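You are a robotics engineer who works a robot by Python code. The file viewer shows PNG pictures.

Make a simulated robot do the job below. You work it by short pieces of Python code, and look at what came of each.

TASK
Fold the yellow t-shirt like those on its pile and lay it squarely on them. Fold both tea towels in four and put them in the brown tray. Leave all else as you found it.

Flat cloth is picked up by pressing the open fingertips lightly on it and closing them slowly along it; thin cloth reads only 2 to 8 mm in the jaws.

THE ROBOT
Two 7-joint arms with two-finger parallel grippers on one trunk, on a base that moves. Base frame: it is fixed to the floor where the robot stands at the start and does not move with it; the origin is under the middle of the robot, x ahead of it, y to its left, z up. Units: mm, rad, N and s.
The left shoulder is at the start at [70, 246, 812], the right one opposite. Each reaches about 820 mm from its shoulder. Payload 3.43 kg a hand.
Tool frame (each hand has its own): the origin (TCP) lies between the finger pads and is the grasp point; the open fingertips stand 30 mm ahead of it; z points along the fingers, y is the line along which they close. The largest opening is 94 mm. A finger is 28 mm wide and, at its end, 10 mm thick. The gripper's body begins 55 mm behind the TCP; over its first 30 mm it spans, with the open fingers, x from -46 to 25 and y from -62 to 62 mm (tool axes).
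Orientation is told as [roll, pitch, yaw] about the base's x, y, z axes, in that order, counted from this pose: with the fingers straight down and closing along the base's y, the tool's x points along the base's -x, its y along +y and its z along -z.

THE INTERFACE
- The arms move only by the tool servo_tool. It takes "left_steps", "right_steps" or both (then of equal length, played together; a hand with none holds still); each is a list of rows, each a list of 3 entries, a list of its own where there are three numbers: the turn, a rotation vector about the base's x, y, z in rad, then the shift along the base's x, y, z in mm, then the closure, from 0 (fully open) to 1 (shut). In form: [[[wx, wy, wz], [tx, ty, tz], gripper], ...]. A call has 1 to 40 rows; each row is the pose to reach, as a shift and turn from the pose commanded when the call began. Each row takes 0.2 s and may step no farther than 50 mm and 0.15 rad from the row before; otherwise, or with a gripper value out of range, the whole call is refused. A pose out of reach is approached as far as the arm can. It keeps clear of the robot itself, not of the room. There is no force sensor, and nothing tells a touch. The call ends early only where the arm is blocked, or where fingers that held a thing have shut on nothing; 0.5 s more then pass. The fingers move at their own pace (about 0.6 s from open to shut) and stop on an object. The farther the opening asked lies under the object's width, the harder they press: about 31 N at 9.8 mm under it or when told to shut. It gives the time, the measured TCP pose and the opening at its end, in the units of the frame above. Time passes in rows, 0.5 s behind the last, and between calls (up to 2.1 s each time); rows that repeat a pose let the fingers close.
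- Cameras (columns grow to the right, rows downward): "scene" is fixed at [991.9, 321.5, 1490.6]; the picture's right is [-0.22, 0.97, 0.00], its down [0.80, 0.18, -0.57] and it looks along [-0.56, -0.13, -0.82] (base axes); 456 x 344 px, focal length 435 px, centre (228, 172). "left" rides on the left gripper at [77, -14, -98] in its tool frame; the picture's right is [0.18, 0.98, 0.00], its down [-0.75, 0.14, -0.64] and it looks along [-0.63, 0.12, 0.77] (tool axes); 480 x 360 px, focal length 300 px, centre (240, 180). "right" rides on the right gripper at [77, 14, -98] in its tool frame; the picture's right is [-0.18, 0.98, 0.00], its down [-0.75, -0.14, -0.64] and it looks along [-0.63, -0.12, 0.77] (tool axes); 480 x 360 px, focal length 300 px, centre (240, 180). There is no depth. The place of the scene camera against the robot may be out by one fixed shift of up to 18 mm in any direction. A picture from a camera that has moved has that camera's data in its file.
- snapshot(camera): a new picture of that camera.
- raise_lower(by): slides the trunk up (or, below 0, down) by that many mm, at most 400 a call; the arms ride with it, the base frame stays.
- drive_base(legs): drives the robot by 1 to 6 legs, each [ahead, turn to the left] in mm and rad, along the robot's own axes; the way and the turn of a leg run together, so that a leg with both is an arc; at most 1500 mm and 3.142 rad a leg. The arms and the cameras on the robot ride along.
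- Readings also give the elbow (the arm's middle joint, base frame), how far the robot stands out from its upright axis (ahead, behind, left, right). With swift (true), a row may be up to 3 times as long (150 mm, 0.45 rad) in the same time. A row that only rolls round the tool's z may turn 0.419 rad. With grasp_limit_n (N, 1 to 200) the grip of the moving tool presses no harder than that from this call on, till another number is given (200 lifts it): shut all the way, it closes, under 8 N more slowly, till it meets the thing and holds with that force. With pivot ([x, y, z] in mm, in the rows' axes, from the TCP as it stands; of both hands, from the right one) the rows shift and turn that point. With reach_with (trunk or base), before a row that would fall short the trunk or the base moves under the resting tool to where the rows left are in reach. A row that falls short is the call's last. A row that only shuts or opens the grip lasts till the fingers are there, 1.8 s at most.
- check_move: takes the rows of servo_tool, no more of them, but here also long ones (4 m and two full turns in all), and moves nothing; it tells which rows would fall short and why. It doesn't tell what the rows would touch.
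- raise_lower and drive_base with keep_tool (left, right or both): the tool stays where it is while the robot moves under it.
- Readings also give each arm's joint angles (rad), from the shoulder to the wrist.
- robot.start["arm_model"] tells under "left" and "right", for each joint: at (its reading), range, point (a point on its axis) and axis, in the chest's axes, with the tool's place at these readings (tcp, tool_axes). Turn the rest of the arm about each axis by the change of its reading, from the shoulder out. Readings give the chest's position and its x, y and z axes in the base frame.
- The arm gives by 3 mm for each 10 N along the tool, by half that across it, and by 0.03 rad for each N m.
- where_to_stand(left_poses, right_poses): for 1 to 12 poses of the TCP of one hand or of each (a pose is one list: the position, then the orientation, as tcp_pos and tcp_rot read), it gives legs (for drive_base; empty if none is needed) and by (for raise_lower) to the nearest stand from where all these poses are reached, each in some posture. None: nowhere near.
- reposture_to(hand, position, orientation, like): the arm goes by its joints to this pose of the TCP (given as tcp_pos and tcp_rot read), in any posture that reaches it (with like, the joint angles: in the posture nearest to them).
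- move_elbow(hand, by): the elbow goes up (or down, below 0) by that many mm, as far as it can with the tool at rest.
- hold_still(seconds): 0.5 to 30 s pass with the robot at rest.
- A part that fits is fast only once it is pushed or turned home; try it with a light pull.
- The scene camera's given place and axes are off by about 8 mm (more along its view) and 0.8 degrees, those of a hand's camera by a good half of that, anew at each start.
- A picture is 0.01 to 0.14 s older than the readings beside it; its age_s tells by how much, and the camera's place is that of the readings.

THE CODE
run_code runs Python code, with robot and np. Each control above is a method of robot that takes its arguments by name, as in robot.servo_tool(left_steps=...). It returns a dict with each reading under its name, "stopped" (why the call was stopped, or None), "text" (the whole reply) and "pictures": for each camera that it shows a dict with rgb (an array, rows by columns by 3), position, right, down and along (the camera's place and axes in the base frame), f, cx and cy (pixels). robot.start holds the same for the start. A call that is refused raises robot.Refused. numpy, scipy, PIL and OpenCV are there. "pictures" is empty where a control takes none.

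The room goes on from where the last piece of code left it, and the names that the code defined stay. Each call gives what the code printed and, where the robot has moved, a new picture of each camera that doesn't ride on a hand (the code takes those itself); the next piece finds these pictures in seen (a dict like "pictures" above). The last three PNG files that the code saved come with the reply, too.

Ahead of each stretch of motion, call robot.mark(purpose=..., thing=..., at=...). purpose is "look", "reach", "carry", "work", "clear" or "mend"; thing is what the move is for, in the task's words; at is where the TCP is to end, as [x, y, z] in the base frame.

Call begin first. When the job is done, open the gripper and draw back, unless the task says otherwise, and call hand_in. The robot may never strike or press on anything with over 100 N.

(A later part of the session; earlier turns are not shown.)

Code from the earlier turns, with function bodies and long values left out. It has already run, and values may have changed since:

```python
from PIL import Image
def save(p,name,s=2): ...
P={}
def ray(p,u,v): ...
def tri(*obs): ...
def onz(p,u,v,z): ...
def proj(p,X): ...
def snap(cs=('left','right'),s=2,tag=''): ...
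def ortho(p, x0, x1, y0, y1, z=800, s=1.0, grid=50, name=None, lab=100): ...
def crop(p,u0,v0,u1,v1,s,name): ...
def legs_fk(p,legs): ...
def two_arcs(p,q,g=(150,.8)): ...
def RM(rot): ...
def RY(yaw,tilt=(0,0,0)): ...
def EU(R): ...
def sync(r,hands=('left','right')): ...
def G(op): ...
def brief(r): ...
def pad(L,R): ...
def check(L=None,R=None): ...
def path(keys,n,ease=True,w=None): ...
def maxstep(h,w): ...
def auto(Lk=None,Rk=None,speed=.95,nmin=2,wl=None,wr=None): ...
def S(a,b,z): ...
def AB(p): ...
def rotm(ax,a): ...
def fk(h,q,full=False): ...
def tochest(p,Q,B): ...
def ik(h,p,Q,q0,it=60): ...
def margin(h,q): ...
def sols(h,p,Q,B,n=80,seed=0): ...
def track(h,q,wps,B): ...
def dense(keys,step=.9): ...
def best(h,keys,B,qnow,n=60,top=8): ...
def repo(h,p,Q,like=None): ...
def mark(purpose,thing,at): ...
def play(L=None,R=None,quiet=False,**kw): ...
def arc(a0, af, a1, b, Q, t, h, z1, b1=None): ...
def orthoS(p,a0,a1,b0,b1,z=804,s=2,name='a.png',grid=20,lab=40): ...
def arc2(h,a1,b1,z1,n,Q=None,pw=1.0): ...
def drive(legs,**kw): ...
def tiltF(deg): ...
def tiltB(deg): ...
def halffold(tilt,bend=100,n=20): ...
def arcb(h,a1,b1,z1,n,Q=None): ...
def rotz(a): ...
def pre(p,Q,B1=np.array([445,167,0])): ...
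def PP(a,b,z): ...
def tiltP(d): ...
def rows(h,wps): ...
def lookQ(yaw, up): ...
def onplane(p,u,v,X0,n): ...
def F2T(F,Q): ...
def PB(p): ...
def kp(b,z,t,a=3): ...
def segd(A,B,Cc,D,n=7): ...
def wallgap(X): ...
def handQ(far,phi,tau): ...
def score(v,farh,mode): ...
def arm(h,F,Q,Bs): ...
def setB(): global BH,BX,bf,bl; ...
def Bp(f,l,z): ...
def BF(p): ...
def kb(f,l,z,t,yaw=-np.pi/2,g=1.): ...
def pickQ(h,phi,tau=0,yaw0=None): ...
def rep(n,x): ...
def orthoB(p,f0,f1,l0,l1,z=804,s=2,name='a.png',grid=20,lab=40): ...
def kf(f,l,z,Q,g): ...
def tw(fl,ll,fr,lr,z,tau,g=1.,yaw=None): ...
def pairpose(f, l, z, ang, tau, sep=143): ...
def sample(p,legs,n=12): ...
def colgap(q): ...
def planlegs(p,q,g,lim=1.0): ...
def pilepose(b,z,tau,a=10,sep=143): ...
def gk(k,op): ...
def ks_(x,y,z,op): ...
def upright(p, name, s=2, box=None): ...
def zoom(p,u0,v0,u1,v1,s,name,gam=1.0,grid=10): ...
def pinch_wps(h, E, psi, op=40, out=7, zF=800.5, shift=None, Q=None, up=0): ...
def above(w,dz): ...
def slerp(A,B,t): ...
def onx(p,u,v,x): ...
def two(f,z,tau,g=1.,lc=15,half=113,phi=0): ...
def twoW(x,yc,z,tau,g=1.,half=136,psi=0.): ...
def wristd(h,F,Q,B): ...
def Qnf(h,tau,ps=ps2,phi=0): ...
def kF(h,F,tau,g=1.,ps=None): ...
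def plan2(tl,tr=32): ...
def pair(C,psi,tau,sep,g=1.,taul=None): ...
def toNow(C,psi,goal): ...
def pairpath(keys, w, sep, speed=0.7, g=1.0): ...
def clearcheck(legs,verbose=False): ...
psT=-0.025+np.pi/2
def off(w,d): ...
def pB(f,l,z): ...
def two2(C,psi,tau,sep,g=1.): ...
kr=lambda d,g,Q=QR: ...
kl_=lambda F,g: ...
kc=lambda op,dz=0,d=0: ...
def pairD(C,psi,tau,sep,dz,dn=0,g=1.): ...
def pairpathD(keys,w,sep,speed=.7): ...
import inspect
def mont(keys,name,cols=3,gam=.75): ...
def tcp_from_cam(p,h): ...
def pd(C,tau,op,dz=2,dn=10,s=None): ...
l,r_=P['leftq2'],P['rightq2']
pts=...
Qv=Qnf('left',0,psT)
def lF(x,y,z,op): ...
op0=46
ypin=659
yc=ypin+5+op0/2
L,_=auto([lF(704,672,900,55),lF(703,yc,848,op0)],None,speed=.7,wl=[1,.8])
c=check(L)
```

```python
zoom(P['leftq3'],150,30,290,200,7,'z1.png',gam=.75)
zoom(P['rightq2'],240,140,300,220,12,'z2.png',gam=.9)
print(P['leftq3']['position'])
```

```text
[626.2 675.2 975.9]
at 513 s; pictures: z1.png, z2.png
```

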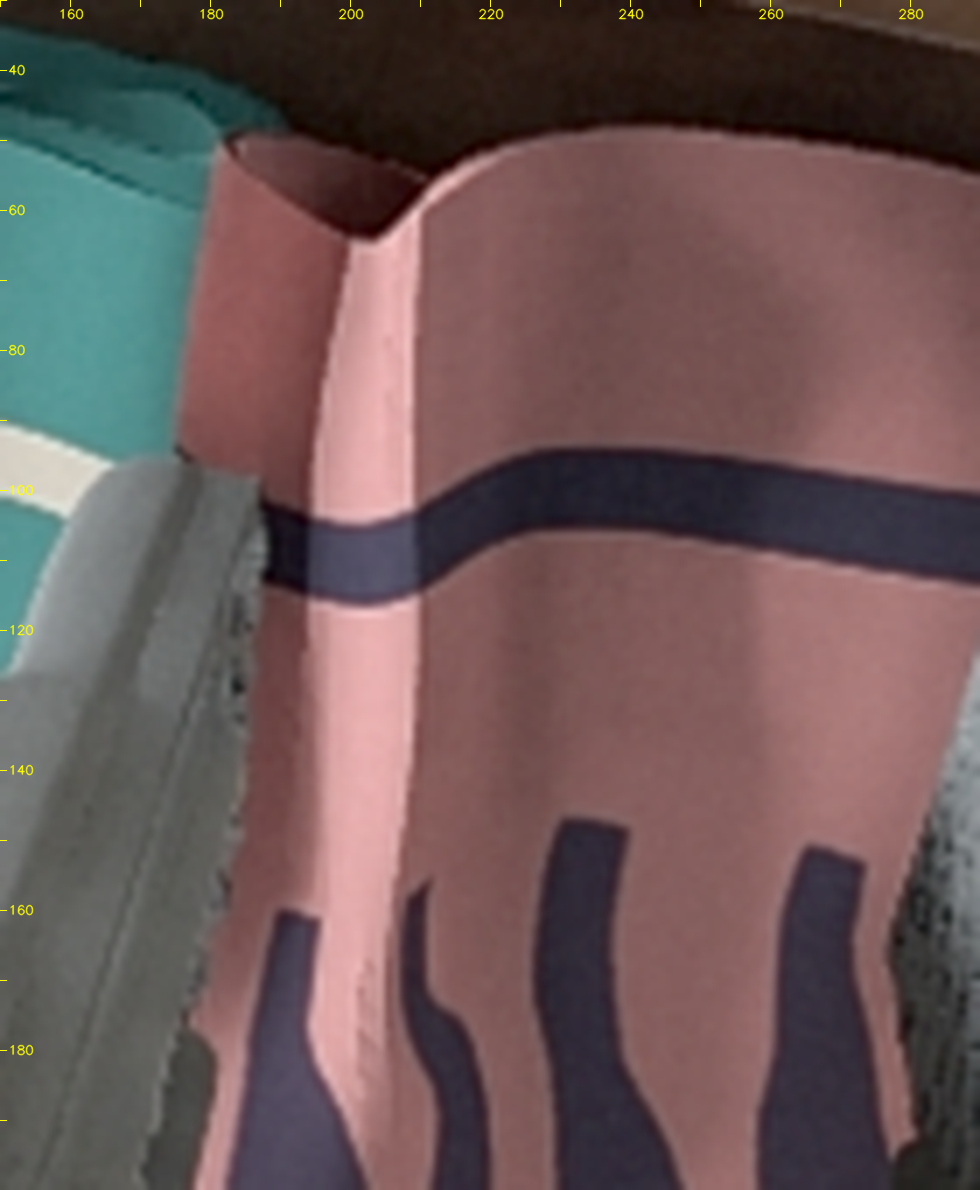

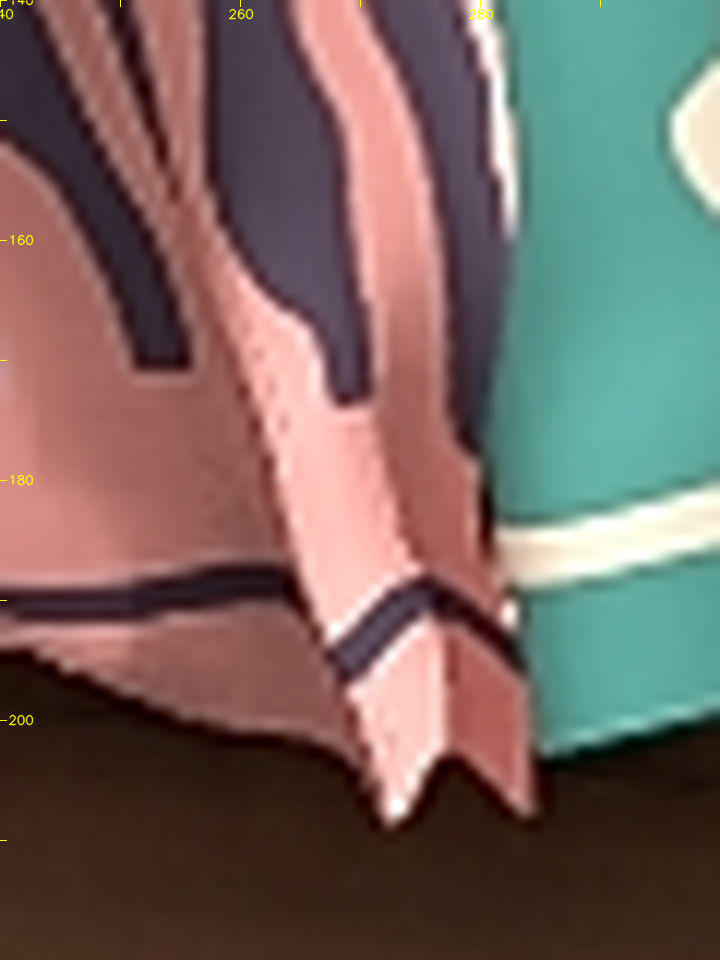

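```python
p=P['leftq3']
print(onz(p,187,98,848).round(1),onz(p,293,117,848).round(1), onz(p,175,94,826).round(1), onz(p,182,51,826).round(1))
ypin=656.5;yc=ypin+5+op0/2
L=[lF(702,yc,836,op0),lF(701,yc,823,op0),lF(700,yc,815,op0),lF(700,yc,811.5,op0)]
mark('mend','pink tea towel',L[-1][0])
r=play(L)
snap(('left','right'),tag='q4')
```

```text
[687.8 660.8 848. ] [689.6 710.8 848. ] [697.2 652.  826. ] [674.8 654.9 826. ]
left [699.7, 683.6, 842.5] [0.0, 0.0, -0.028] op 45.1 q [1.192, -0.15, 1.73, 1.271, -1.316, -2.033, 1.105] el [387.0, 805.0, 1016.0]
right [872.7, 614.3, 989.9] [-0.347, -0.002, 3.114] op 80.2 q [1.611, 1.45, 1.682, 2.049, -1.004, -1.62, -1.107] el [826.0, 220.0, 1122.0]
t 514.5 base [321.5, 438.6, 0.918] chest z 1116.1 stopped None
at 515 s; pictures: scene, left.png, right.png
```

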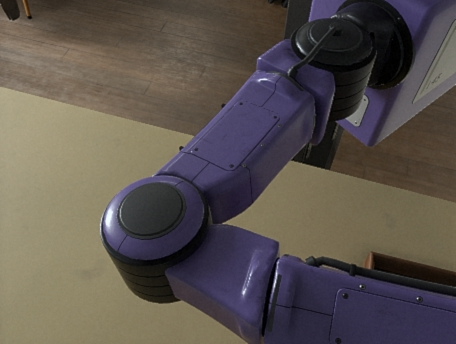

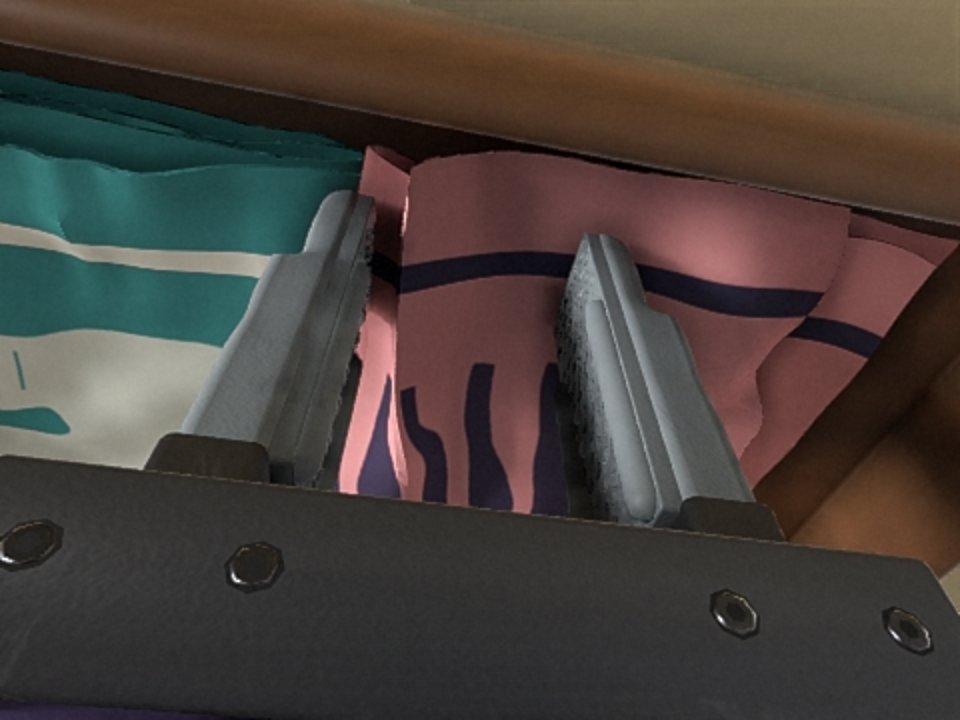

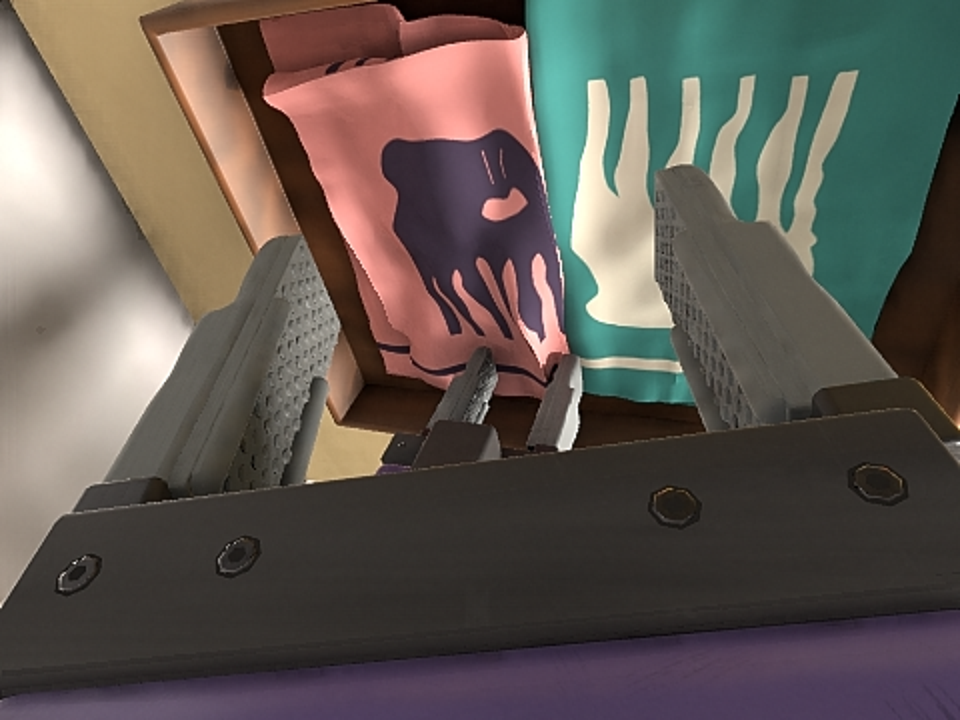

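```python
def lP(x,ypin,zpin,op,tau):
    Q=Qnf('left',tau,psT);F=np.array([x,ypin,zpin],float)+Q[:,1]*np.sign(Q[1,1])*(5+op/2)
    return (F2T(F,Q),Q,G(op))
L=[lP(700,656.5,811.8,46,-1.8),lP(700,656.5,811.8,51.5,-1.7),lP(700,656.5,811.8,57,-1.6),lP(700,656.5,811.8,62.5,-1.5),lP(700,656.5,811.8,68,-1.4)]
print(np.round([w[0] for w in L],1))
mark('mend','pink tea towel',L[-1][0])
r=play(L)
snap(('left','right'),tag='q5')
```

```text
[[700.7 685.4 840.9]
 [700.8 688.1 840.9]
 [700.9 690.8 840.9]
 [700.9 693.5 840.8]
 [701.  696.2 840.8]]
left [700.2, 693.9, 842.7] [-0.024, 0.002, -0.031] op 67.8 q [1.194, -0.133, 1.744, 1.255, -1.299, -2.021, 1.059] el [384.0, 810.0, 1017.0]
right [872.8, 614.0, 989.9] [-0.349, -0.002, 3.114] op 80.2 q [1.613, 1.45, 1.682, 2.049, -1.004, -1.62, -1.107] el [826.0, 220.0, 1122.0]
t 515.9 base [321.5, 438.6, 0.918] chest z 1116.1 stopped None
at 516 s; pictures: scene, left.png, right.png
```

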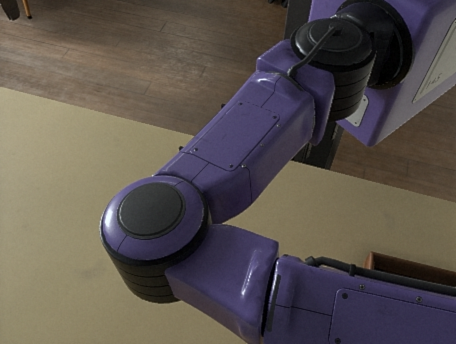

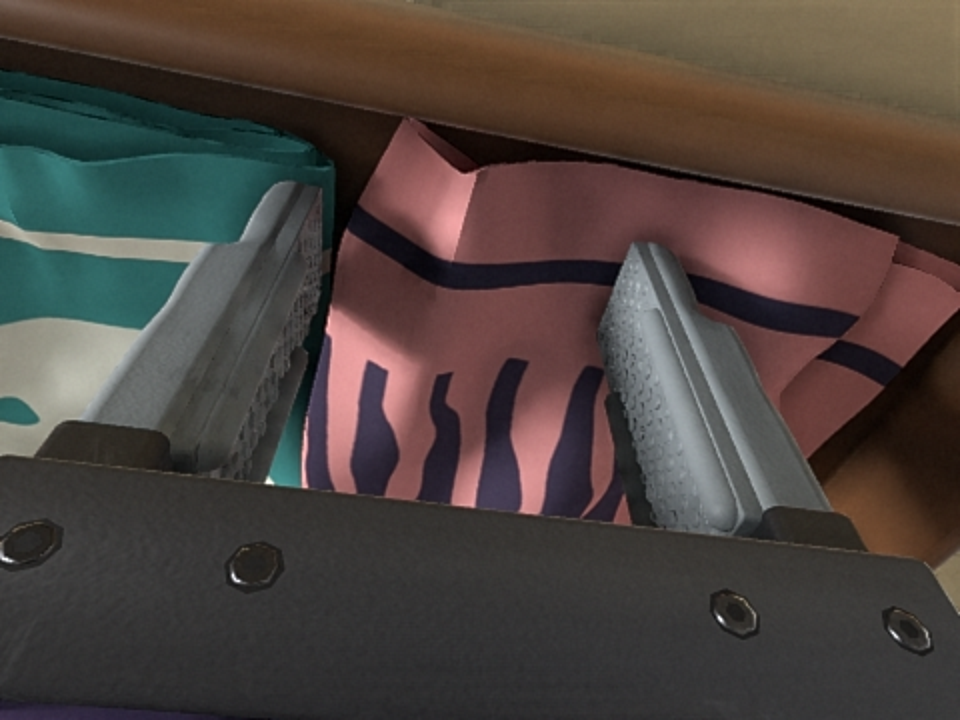

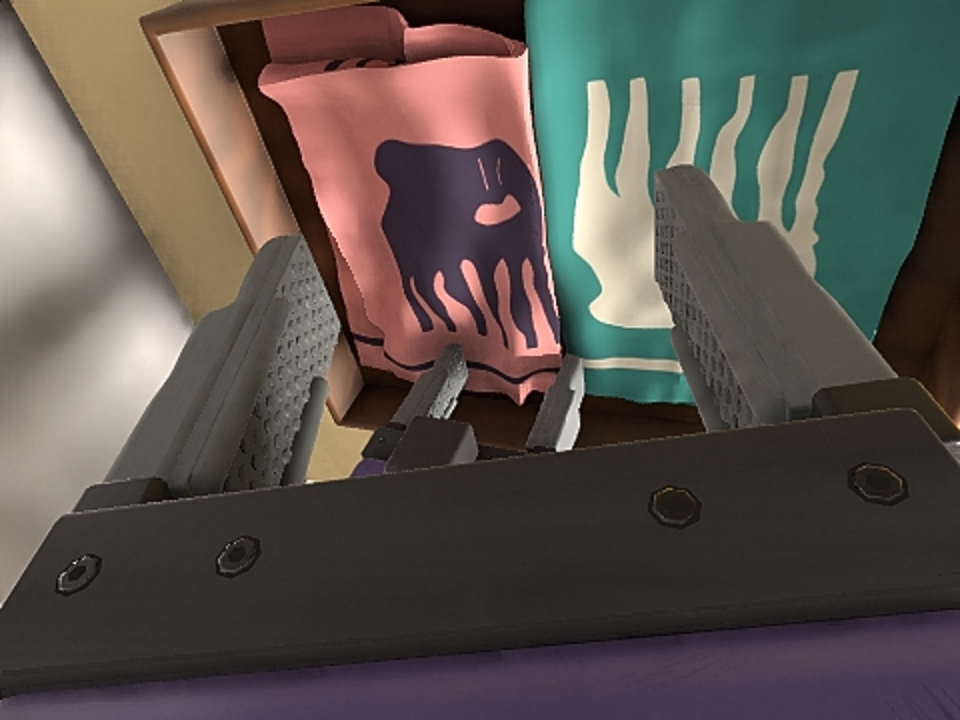

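```python
a=ortho(P['leftq5'],650,800,620,840,z=816,s=3.3,grid=10,lab=20)
b=ortho(P['leftq4'],650,800,620,840,z=816,s=3.3,grid=10,lab=20)
Image.fromarray(np.hstack([a,b])).save('o.png')
zoom(P['leftq5'],130,30,480,270,3,'z1.png',gam=.7)
zoom(P['rightq5'],110,0,310,220,5,'z2.png',gam=.9)
```

```text
at 516 s; pictures: o.png, z1.png, z2.png
```

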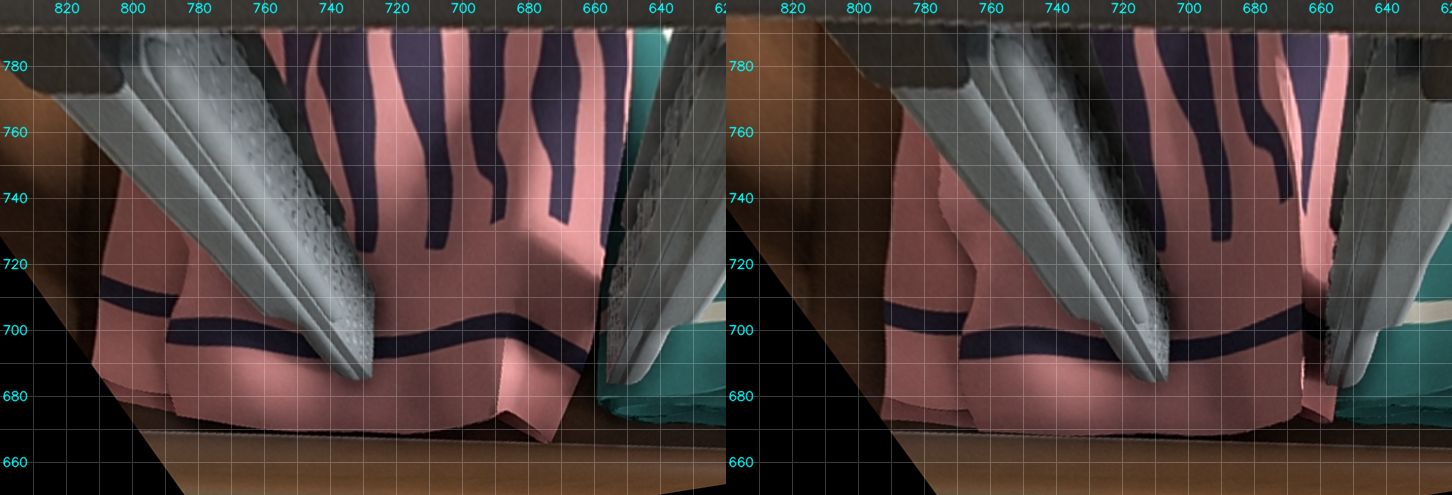

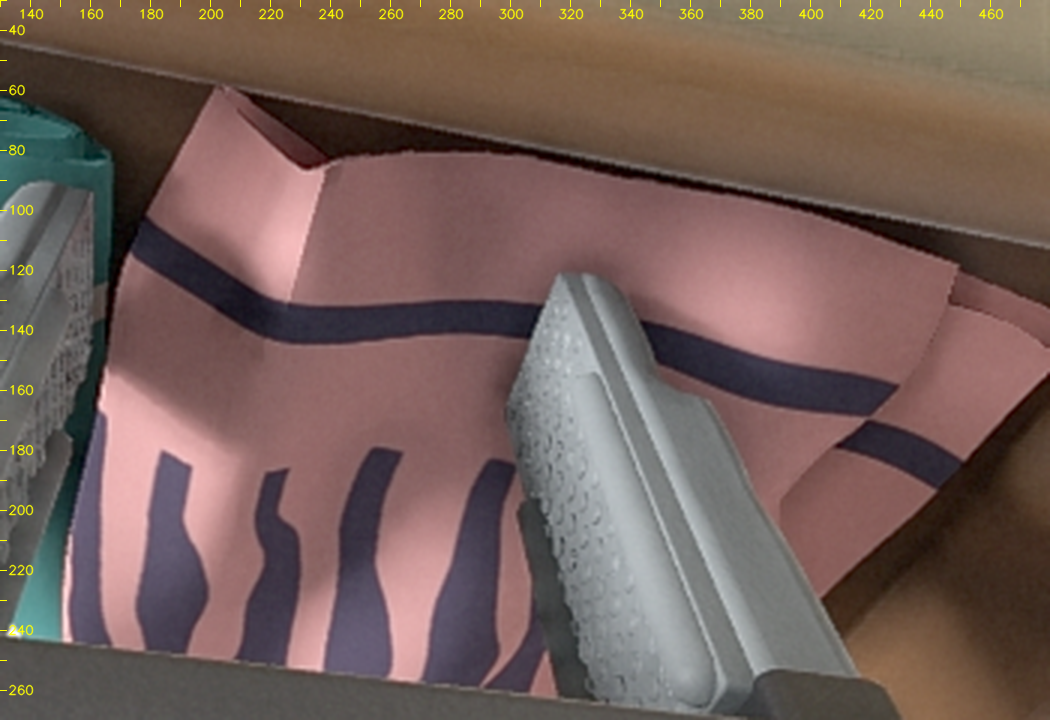

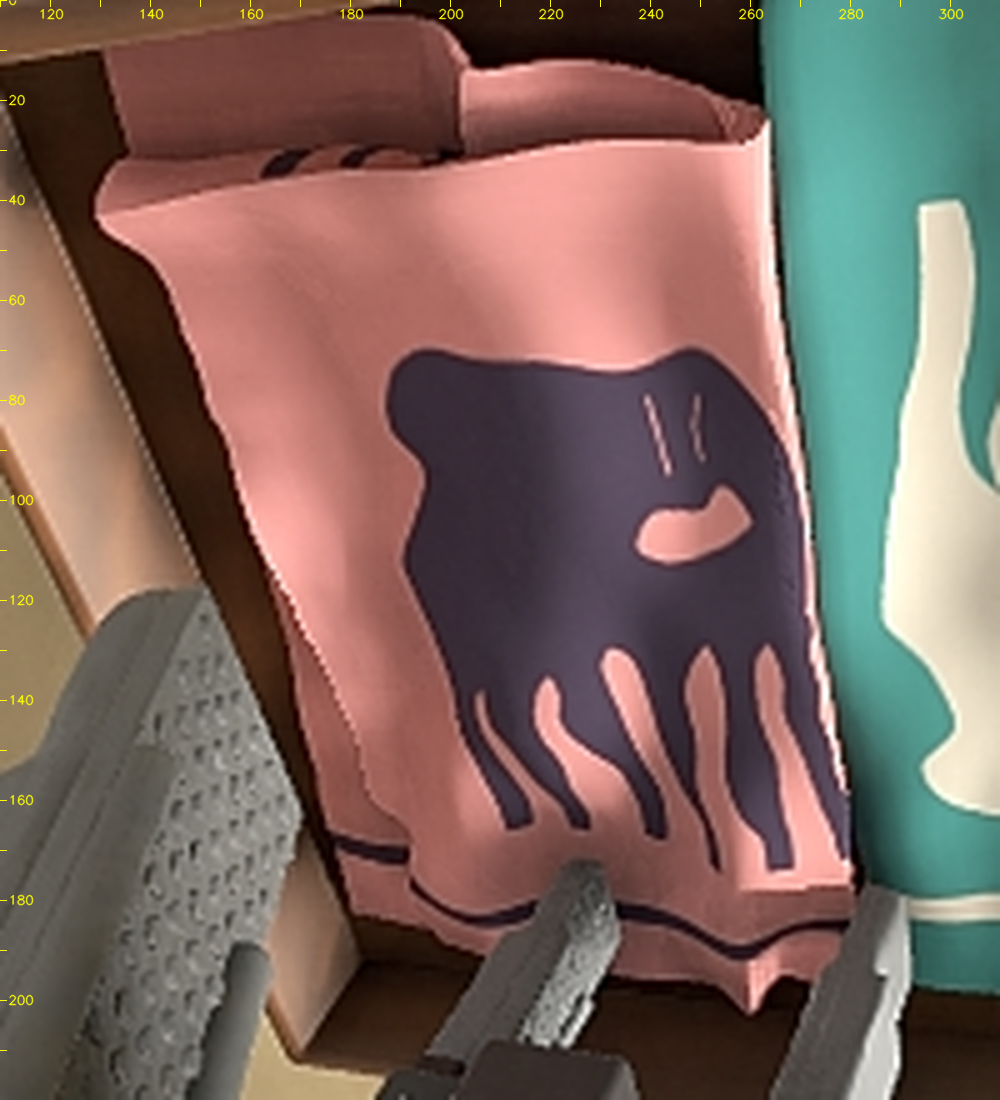

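```python
cands=[]
for k,p in P.items():
    try:
        uv=proj(p,np.array([690,515,822.]))
        d=np.linalg.norm(p['position']-np.array([690,515,822.]))
        h,w=p['rgb'].shape[:2]
        if 0<uv[0]<w and 0<uv[1]<(230 if h==360 else h) and (np.array([690,515,822.])-p['position'])@p['along']>0: cands.append((k,np.round(uv[:2]),round(d)))
    except Exception as e: print(k,e)
print(cands)
```

```text
[('scene', array([389., 284.]), 759), ('right', array([417., 210.]), 366), ('left1', array([297., 106.]), 735), ('right2', array([479.,  44.]), 690), ('scene9', array([389., 284.]), 759), ('scene13', array([389., 284.]), 759), ('scene20', array([389., 284.]), 759), ('scene23', array([389., 284.]), 759), ('left23', array([106., 122.]), 482), ('right24', array([330.,  90.]), 806), ('right25', array([330.,  90.]), 806), ('right26', array([330.,  90.]), 806), ('right27', array([330.,  90.]), 806), ('right28', array([330.,  90.]), 806), ('right29', array([426., 135.]), 921), ('scene30', array([389., 284.]), 759), ('right30', array([327., 160.]), 915), ('scene31', array([389., 284.]), 759), ('scene33', array([389., 284.]), 759), ('scene34', array([389., 284.]), 759), ('scene35', array([389., 284.]), 759), ('scene37', array([389., 284.]), 759), ('scene38', array([389., 284.]), 759), ('scene39', array([389., 284.]), 759), ('scene40', array([389., 284.]), 759), ('scene42', array([389., 284.]), 759), ('scene43', array([389., 284.]), 759), ('scene46', array([389., 284.]), 759), ('scenen0', array([389., 284.]), 759), ('scenet1', array([389., 284.]), 759), ('scenet4', array([389., 284.]), 759), ('scenet5', array([389., 284.]), 759), ('rightt6', array([316., 203.]), 873), ('scenet6', array([389., 284.]), 759), ('scenet7', array([389., 284.]), 759), ('scenet8', array([389., 284.]),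 759), ('rightt10', array([282., 213.]), 882), ('scenet10', array([389., 284.]), 759), ('scenet11', array([389., 284.]), 759), ('scenet12', array([389., 284.]), 759), ('scenet13', array([389., 284.]), 759), ('scenet14', array([389., 284.]), 759), ('scenet15', array([389., 284.]), 759), ('scenet16', array([389., 284.]), 759), ('scenet17', array([389., 284.]), 759), ('scenet19', array([389., 284.]), 759), ('leftt20', array([225.,  14.]), 356), ('rightt20', array([274., 160.]), 435), ('scenet20', array([389., 284.]), 759), ('leftt21', array([56., 34.]), 221), ('scenet21', array([389., 284.]), 759), ('leftt22', array([164., 100.]), 393), ('rightt22', array([317., 133.]), 416), ('scenet22', array([389., 284.]), 759), ('rightp9', array([328., 222.]), 953), ('scenep9', array([389., 284.]), 759), ('scenep10', array([389., 284.]), 759), ('scenep11', array([389., 284.]), 759), ('scenep12', array([389., 284.]), 759), ('scenep14', array([389., 284.]), 759), ('scenep15', array([389., 284.]), 759), ('scenep16', array([389., 284.]), 759), ('scenep17', array([389., 284.]), 759), ('scenep18', array([389., 284.]), 759), ('scenep19', array([389., 284.]), 759), ('scenep20', array([389., 284.]), 759), ('scenep21', array([389., 284.]), 759), ('scenep22', array([389., 284.]), 759), ('scenep23', array([389., 284.]), 759), ('scenep25', array([389., 284.]), 759), ('scenep26', array([389., 284.]), 759), ('scenep27', array([389., 284.]), 759), ('scenep28', array([389., 284.]), 759), ('scenep29', array([389., 284.]), 759), ('scenep30', array([389., 284.]), 759), ('scenep31', array([389., 284.]), 759), ('scenep32', array([389., 284.]), 759), ('rightp33', array([460., 115.]), 491), ('scenep33', array([389., 284.]), 759), ('scenep34', array([389., 284.]), 759), ('sceneq1', array([389., 284.]), 759), ('rightq2',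 array([417., 211.]), 366), ('rightq3', array([417., 211.]), 366), ('rightq4', array([417., 210.]), 366), ('rightq5', array([417., 210.]), 366)]
at 516 s; pictures: none, as the robot has not moved
```

```python
ims=[ortho(P[k],645,765,465,585,z=816,s=4,grid=10,lab=20) for k in ['leftt21','leftt22','rightt22','sceneq1']]
ims=[((i/255.)**.7*255).astype('u1') for i in ims]
Image.fromarray(np.vstack([np.hstack(ims[:2]),np.hstack(ims[2:])])).save('o.png')
for k in ['leftt21','leftt22','rightt22']: print(k,P[k]['position'])
zoom(P['leftt21'],0,0,140,110,7,'z1.png',gam=.7)
```

```text
leftt21 [628.5 681.2 953.9]
leftt22 [ 561.2  650.6 1167.5]
rightt22 [ 917.6  466.4 1166.5]
at 516 s; pictures: o.png, z1.png
```

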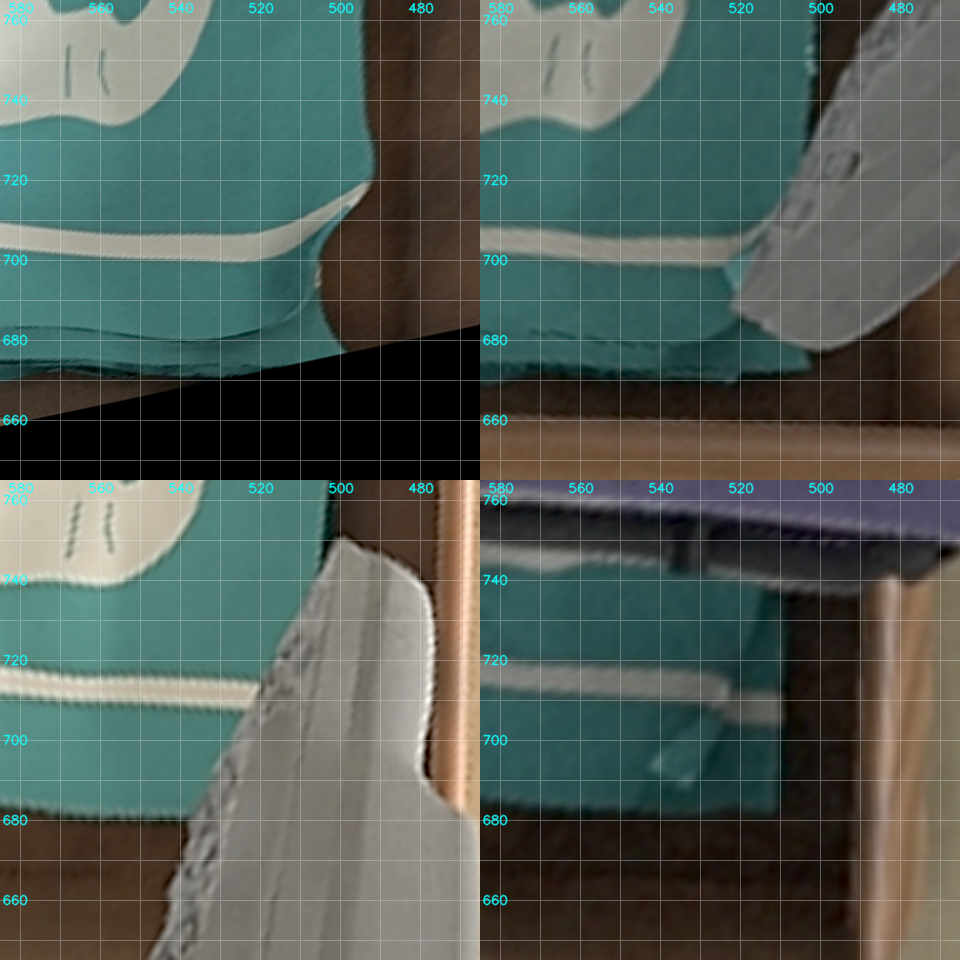

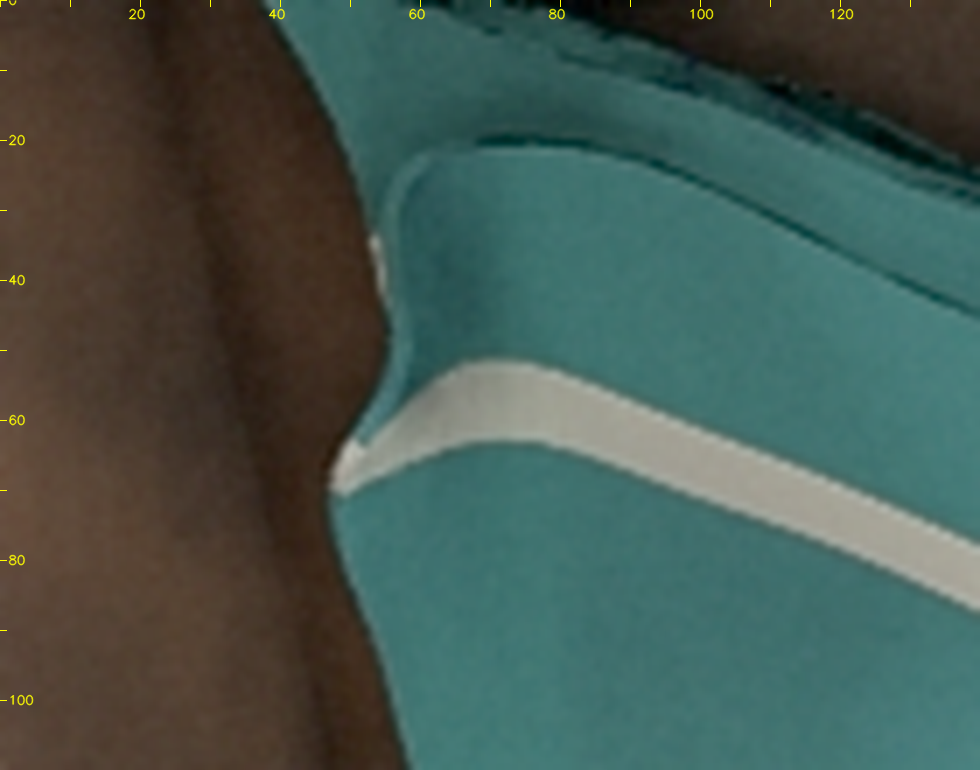

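```python
def lT(x,y,z,tau,op):
    Q=Qnf('left',tau,psT);return (F2T(np.array([x,y,z],float),Q),Q,G(op))
L,_=auto([lT(700,695,836,-1.4,68),lT(699,655,872,-4,50),lT(696,572,858,-10,6)],None,speed=.75,wl=[.7,.8,1.2])
c=check(L)
if 'short' not in c['text']:
    mark('mend','teal tea towel',L[-1][0])
    r=play(L)
    snap(('left','right'),tag='q6')
    a=ortho(P['leftq6'],645,765,465,625,z=818,s=4,grid=10,lab=20)
    b=ortho(P['rightq6'],640,940,560,860,z=818,s=1.6,grid=20,lab=40)
    Image.fromarray(np.hstack([a,b])).save('o.png')
```

```text
every row is in reach
left [695.2, 577.0, 887.7] [-0.175, -0.002, -0.028] op 6.1 q [1.21, -0.274, 1.759, 1.332, -1.162, -2.028, 1.281] el [409.0, 778.0, 1026.0]
right [873.0, 614.4, 989.7] [-0.347, -0.002, 3.114] op 80.2 q [1.611, 1.45, 1.681, 2.049, -1.005, -1.618, -1.107] el [826.0, 220.0, 1123.0]
t 518.3 base [321.5, 438.6, 0.918] chest z 1116.8 stopped None
at 518 s; pictures: scene, left.png, right.png, o.png
```

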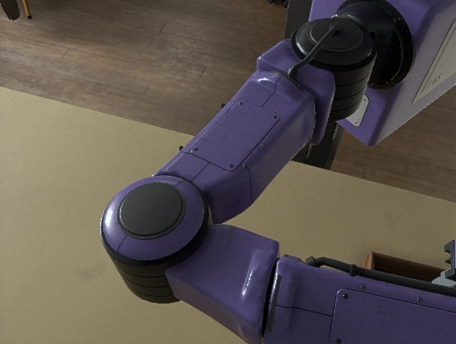

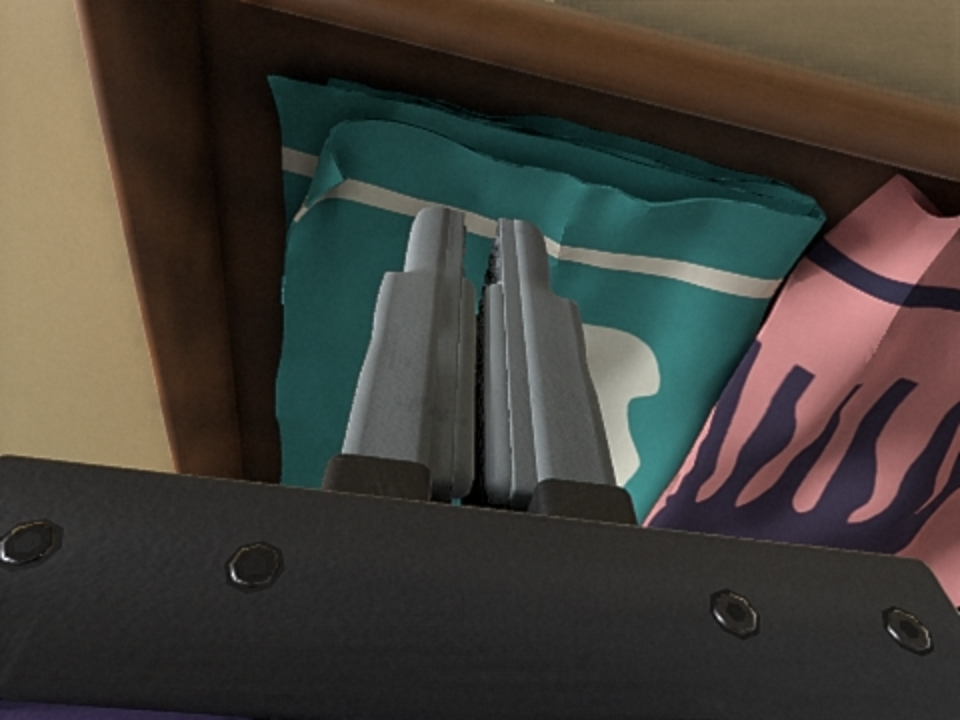

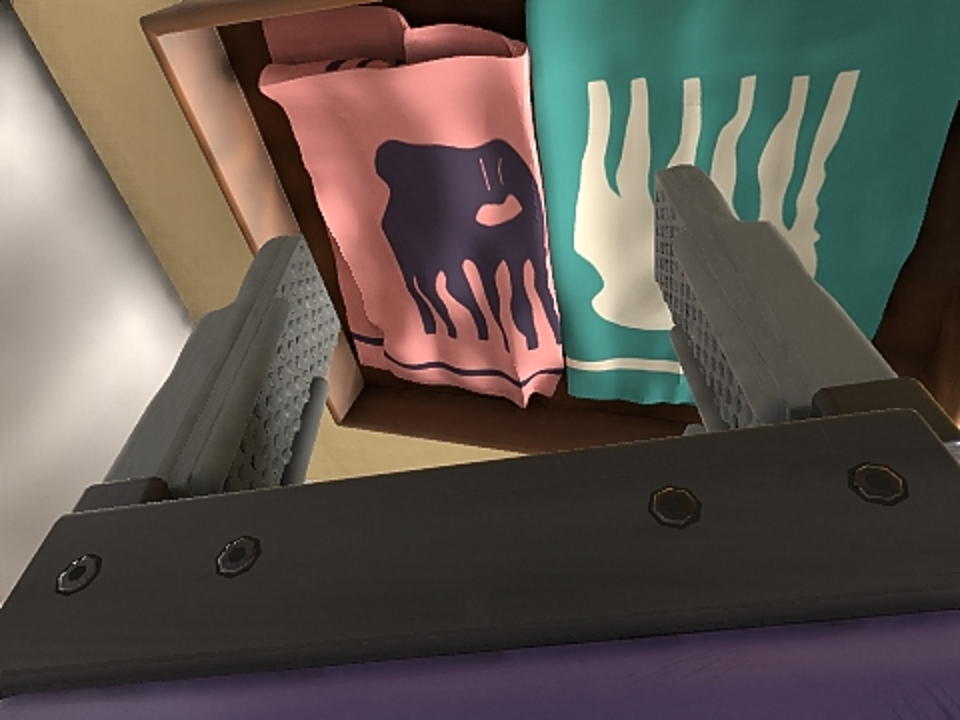

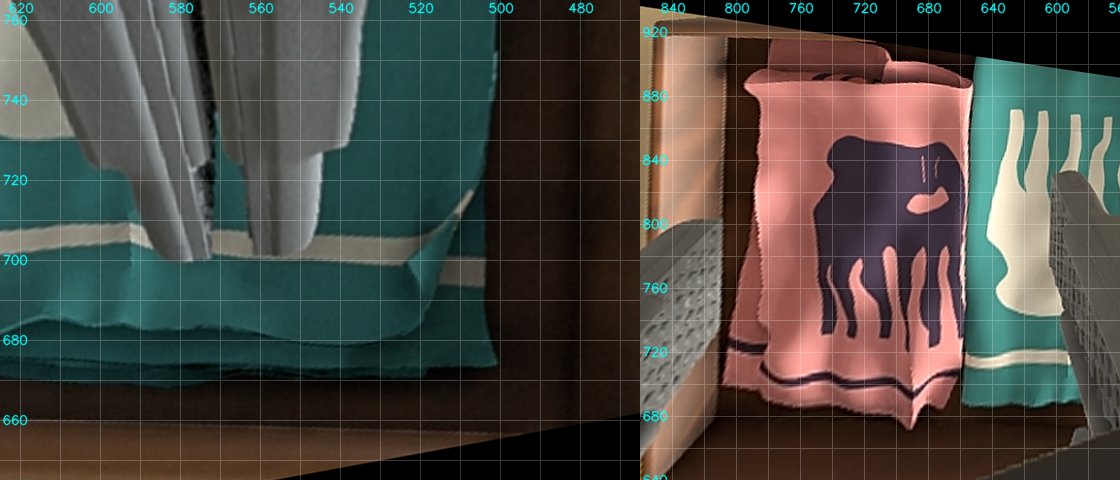

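```python
L=[lT(695,563,842,-10,6),lT(693,554,826,-10,6),lT(692,541,821,-10,6),lT(691,528,820,-9,6),lT(690,517,819,-7,6),lT(690,514,814,-5,6),
   lT(690,515,826,-5,6),lT(692,523,852,-5,15),lT(696,540,890,-4,45),lT(700,556,928,-3,75),lT(703,566,955,-2,90),lT(704,569,965,-2,90)]
print(maxstep('left',L))
c=check(L)
if 'short' not in c['text']:
    mark('mend','teal tea towel',L[5][0])
    r=play(L)
    snap(('left','right'),tag='q7')
    a=ortho(P['leftq7'],640,940,460,860,z=818,s=2.4,grid=20,lab=40)
    Image.fromarray(((a/255.)**.75*255).astype('u1')).save('o.png')
```

```text
0.832958625206905
left hand would fall short: row 5, 6, 7 (row 5: the arm would meet the robot's body; short by 8.0 mm and 0.017 rad; another posture of the arm reaches the last pose; with reach_with the robot looks for a place from which the rows are in reach)
at 518 s; pictures: scene
```

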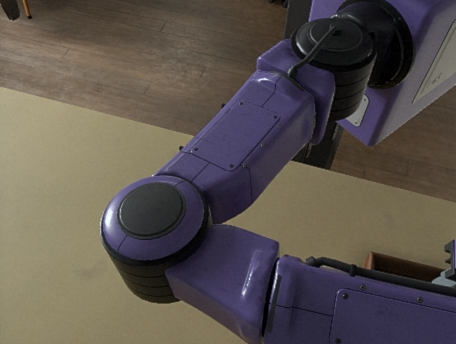

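```python
L=[lT(695,563,843,-13,4),lT(693,554,828,-15,2),lT(692,541,822,-16,2),lT(691,528,821,-17,2),lT(690,516,820,-17,2),lT(690,512,815.5,-17,2),
   lT(690,514,827,-17,2),lT(692,523,852,-15,15),lT(696,540,890,-11,45),lT(700,556,928,-7,75),lT(703,566,955,-4,90),lT(704,569,965,-3,90)]
print(maxstep('left',L))
c=check(L)
if 'short' not in c['text']:
    mark('mend','teal tea towel',L[5][0])
    r=play(L)
    snap(('left','right'),tag='q7')
    a=ortho(P['leftq7'],640,940,460,860,z=818,s=2.4,grid=20,lab=40)
    Image.fromarray(((a/255.)**.75*255).astype('u1')).save('o.png')
```

```text
0.8293195312819591
every row is in reach
left [702.9, 570.5, 995.8] [-0.049, -0.002, -0.026] op 89.7 q [1.529, -0.374, 1.81, 1.255, -0.869, -2.208, 1.454] el [432.0, 765.0, 1113.0]
right [872.4, 614.1, 989.7] [-0.347, -0.002, 3.114] op 80.2 q [1.611, 1.45, 1.681, 2.051, -1.007, -1.618, -1.107] el [826.0, 220.0, 1123.0]
t 521.1 base [321.5, 438.6, 0.918] chest z 1116.9 stopped None
at 521 s; pictures: scene, left.png, right.png, o.png
```

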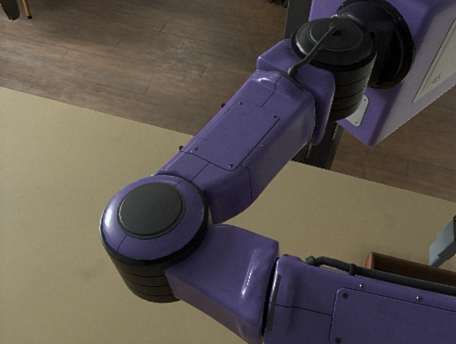

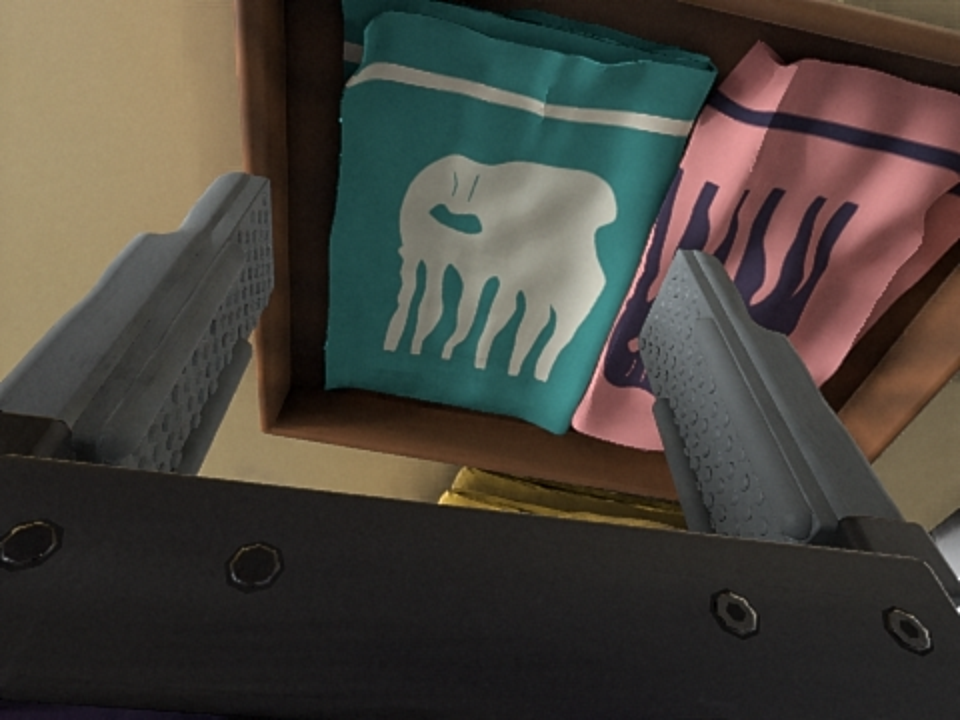

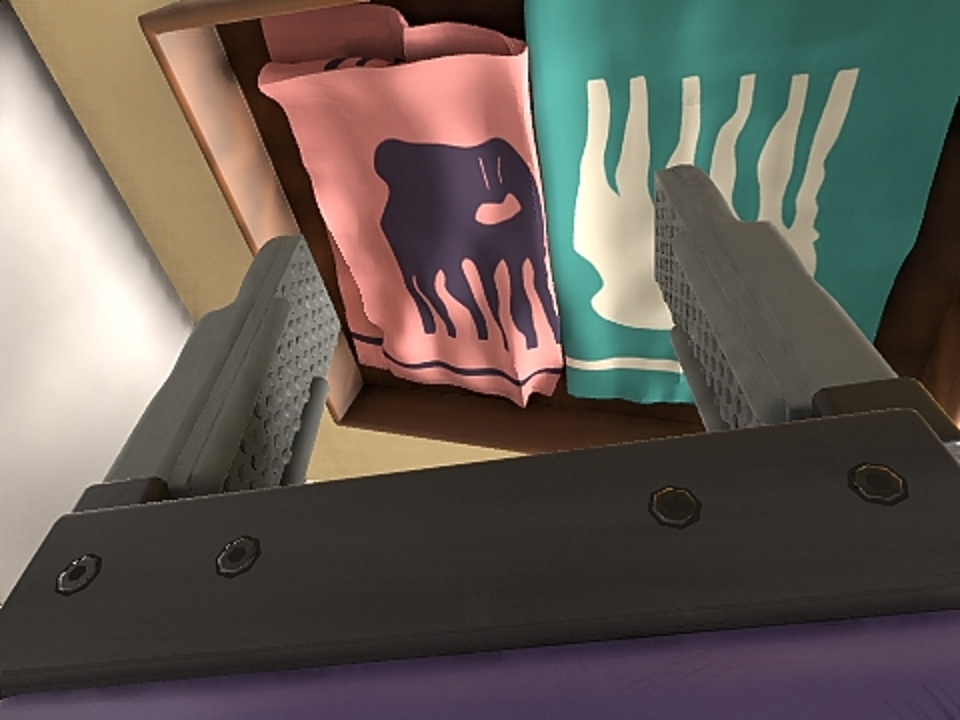

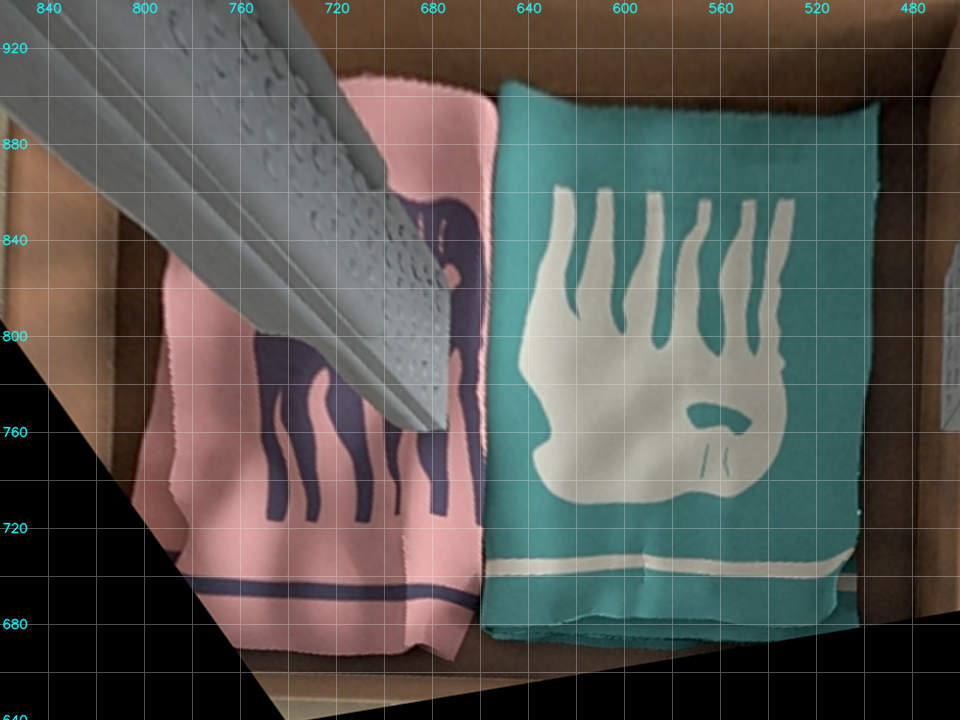

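```python
from scipy.spatial.transform import Rotation as Rot
QL=Rot.from_rotvec([0,0,.12]).as_matrix()@Rot.from_rotvec([0,-np.radians(22),0]).as_matrix()@Qnf('left',0,psT)
TL=np.array([690,585,1085.])
QR=Qnf('right',5,psT-.25);TR=np.array([790,380,1070.])
print(np.round(QL,2),np.round(QR,2))
L,R=auto([(TL,QL,0.)],[(TR,QR,0.)],speed=.8)
c=check(L,R)
```

```text
[[-0.92 -0.1   0.37]
 [-0.09  1.    0.04]
 [-0.37  0.01 -0.93]] [[ 0.96 -0.27  0.02]
 [-0.27 -0.96  0.08]
 [-0.   -0.09 -1.  ]]
every row is in reach
at 521 s; pictures: scene
```

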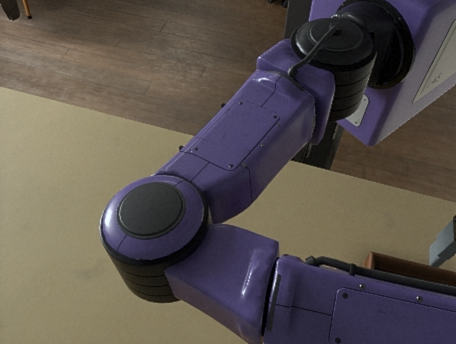

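```python
mark('clear','tea towels',TR)
r=play(L,R)
print('wallgap',wallgap(np.array(r['left_elbow'] if 'left_elbow' in r else [0,0,0],float)))
snap(('left','right'),tag='q8')
a=ortho(P['leftq8'],900,1230,480,880,z=872,s=2.2,grid=20,lab=40)
Image.fromarray(((a/255.)**.8*255).astype('u1')).save('o.png')
```

```text
left [689.5, 585.1, 1085.6] [0.012, -0.384, 0.091] op 92.6 q [1.644, -0.199, 1.932, 1.614, -1.091, -2.107, 1.656] el [403.9, 809.0, 1147.0]
right [789.1, 379.4, 1070.5] [-0.089, 0.0, 2.869] op 94.1 q [1.634, 2.161, 2.108, 2.47, -0.22, -2.375, -0.668] el [679.0, 75.0, 1123.0]
t 523.3 base [321.5, 438.6, 0.918] chest z 1116.5 stopped None
wallgap 190.28673691546769
at 523 s; pictures: scene, left.png, right.png, o.png
```

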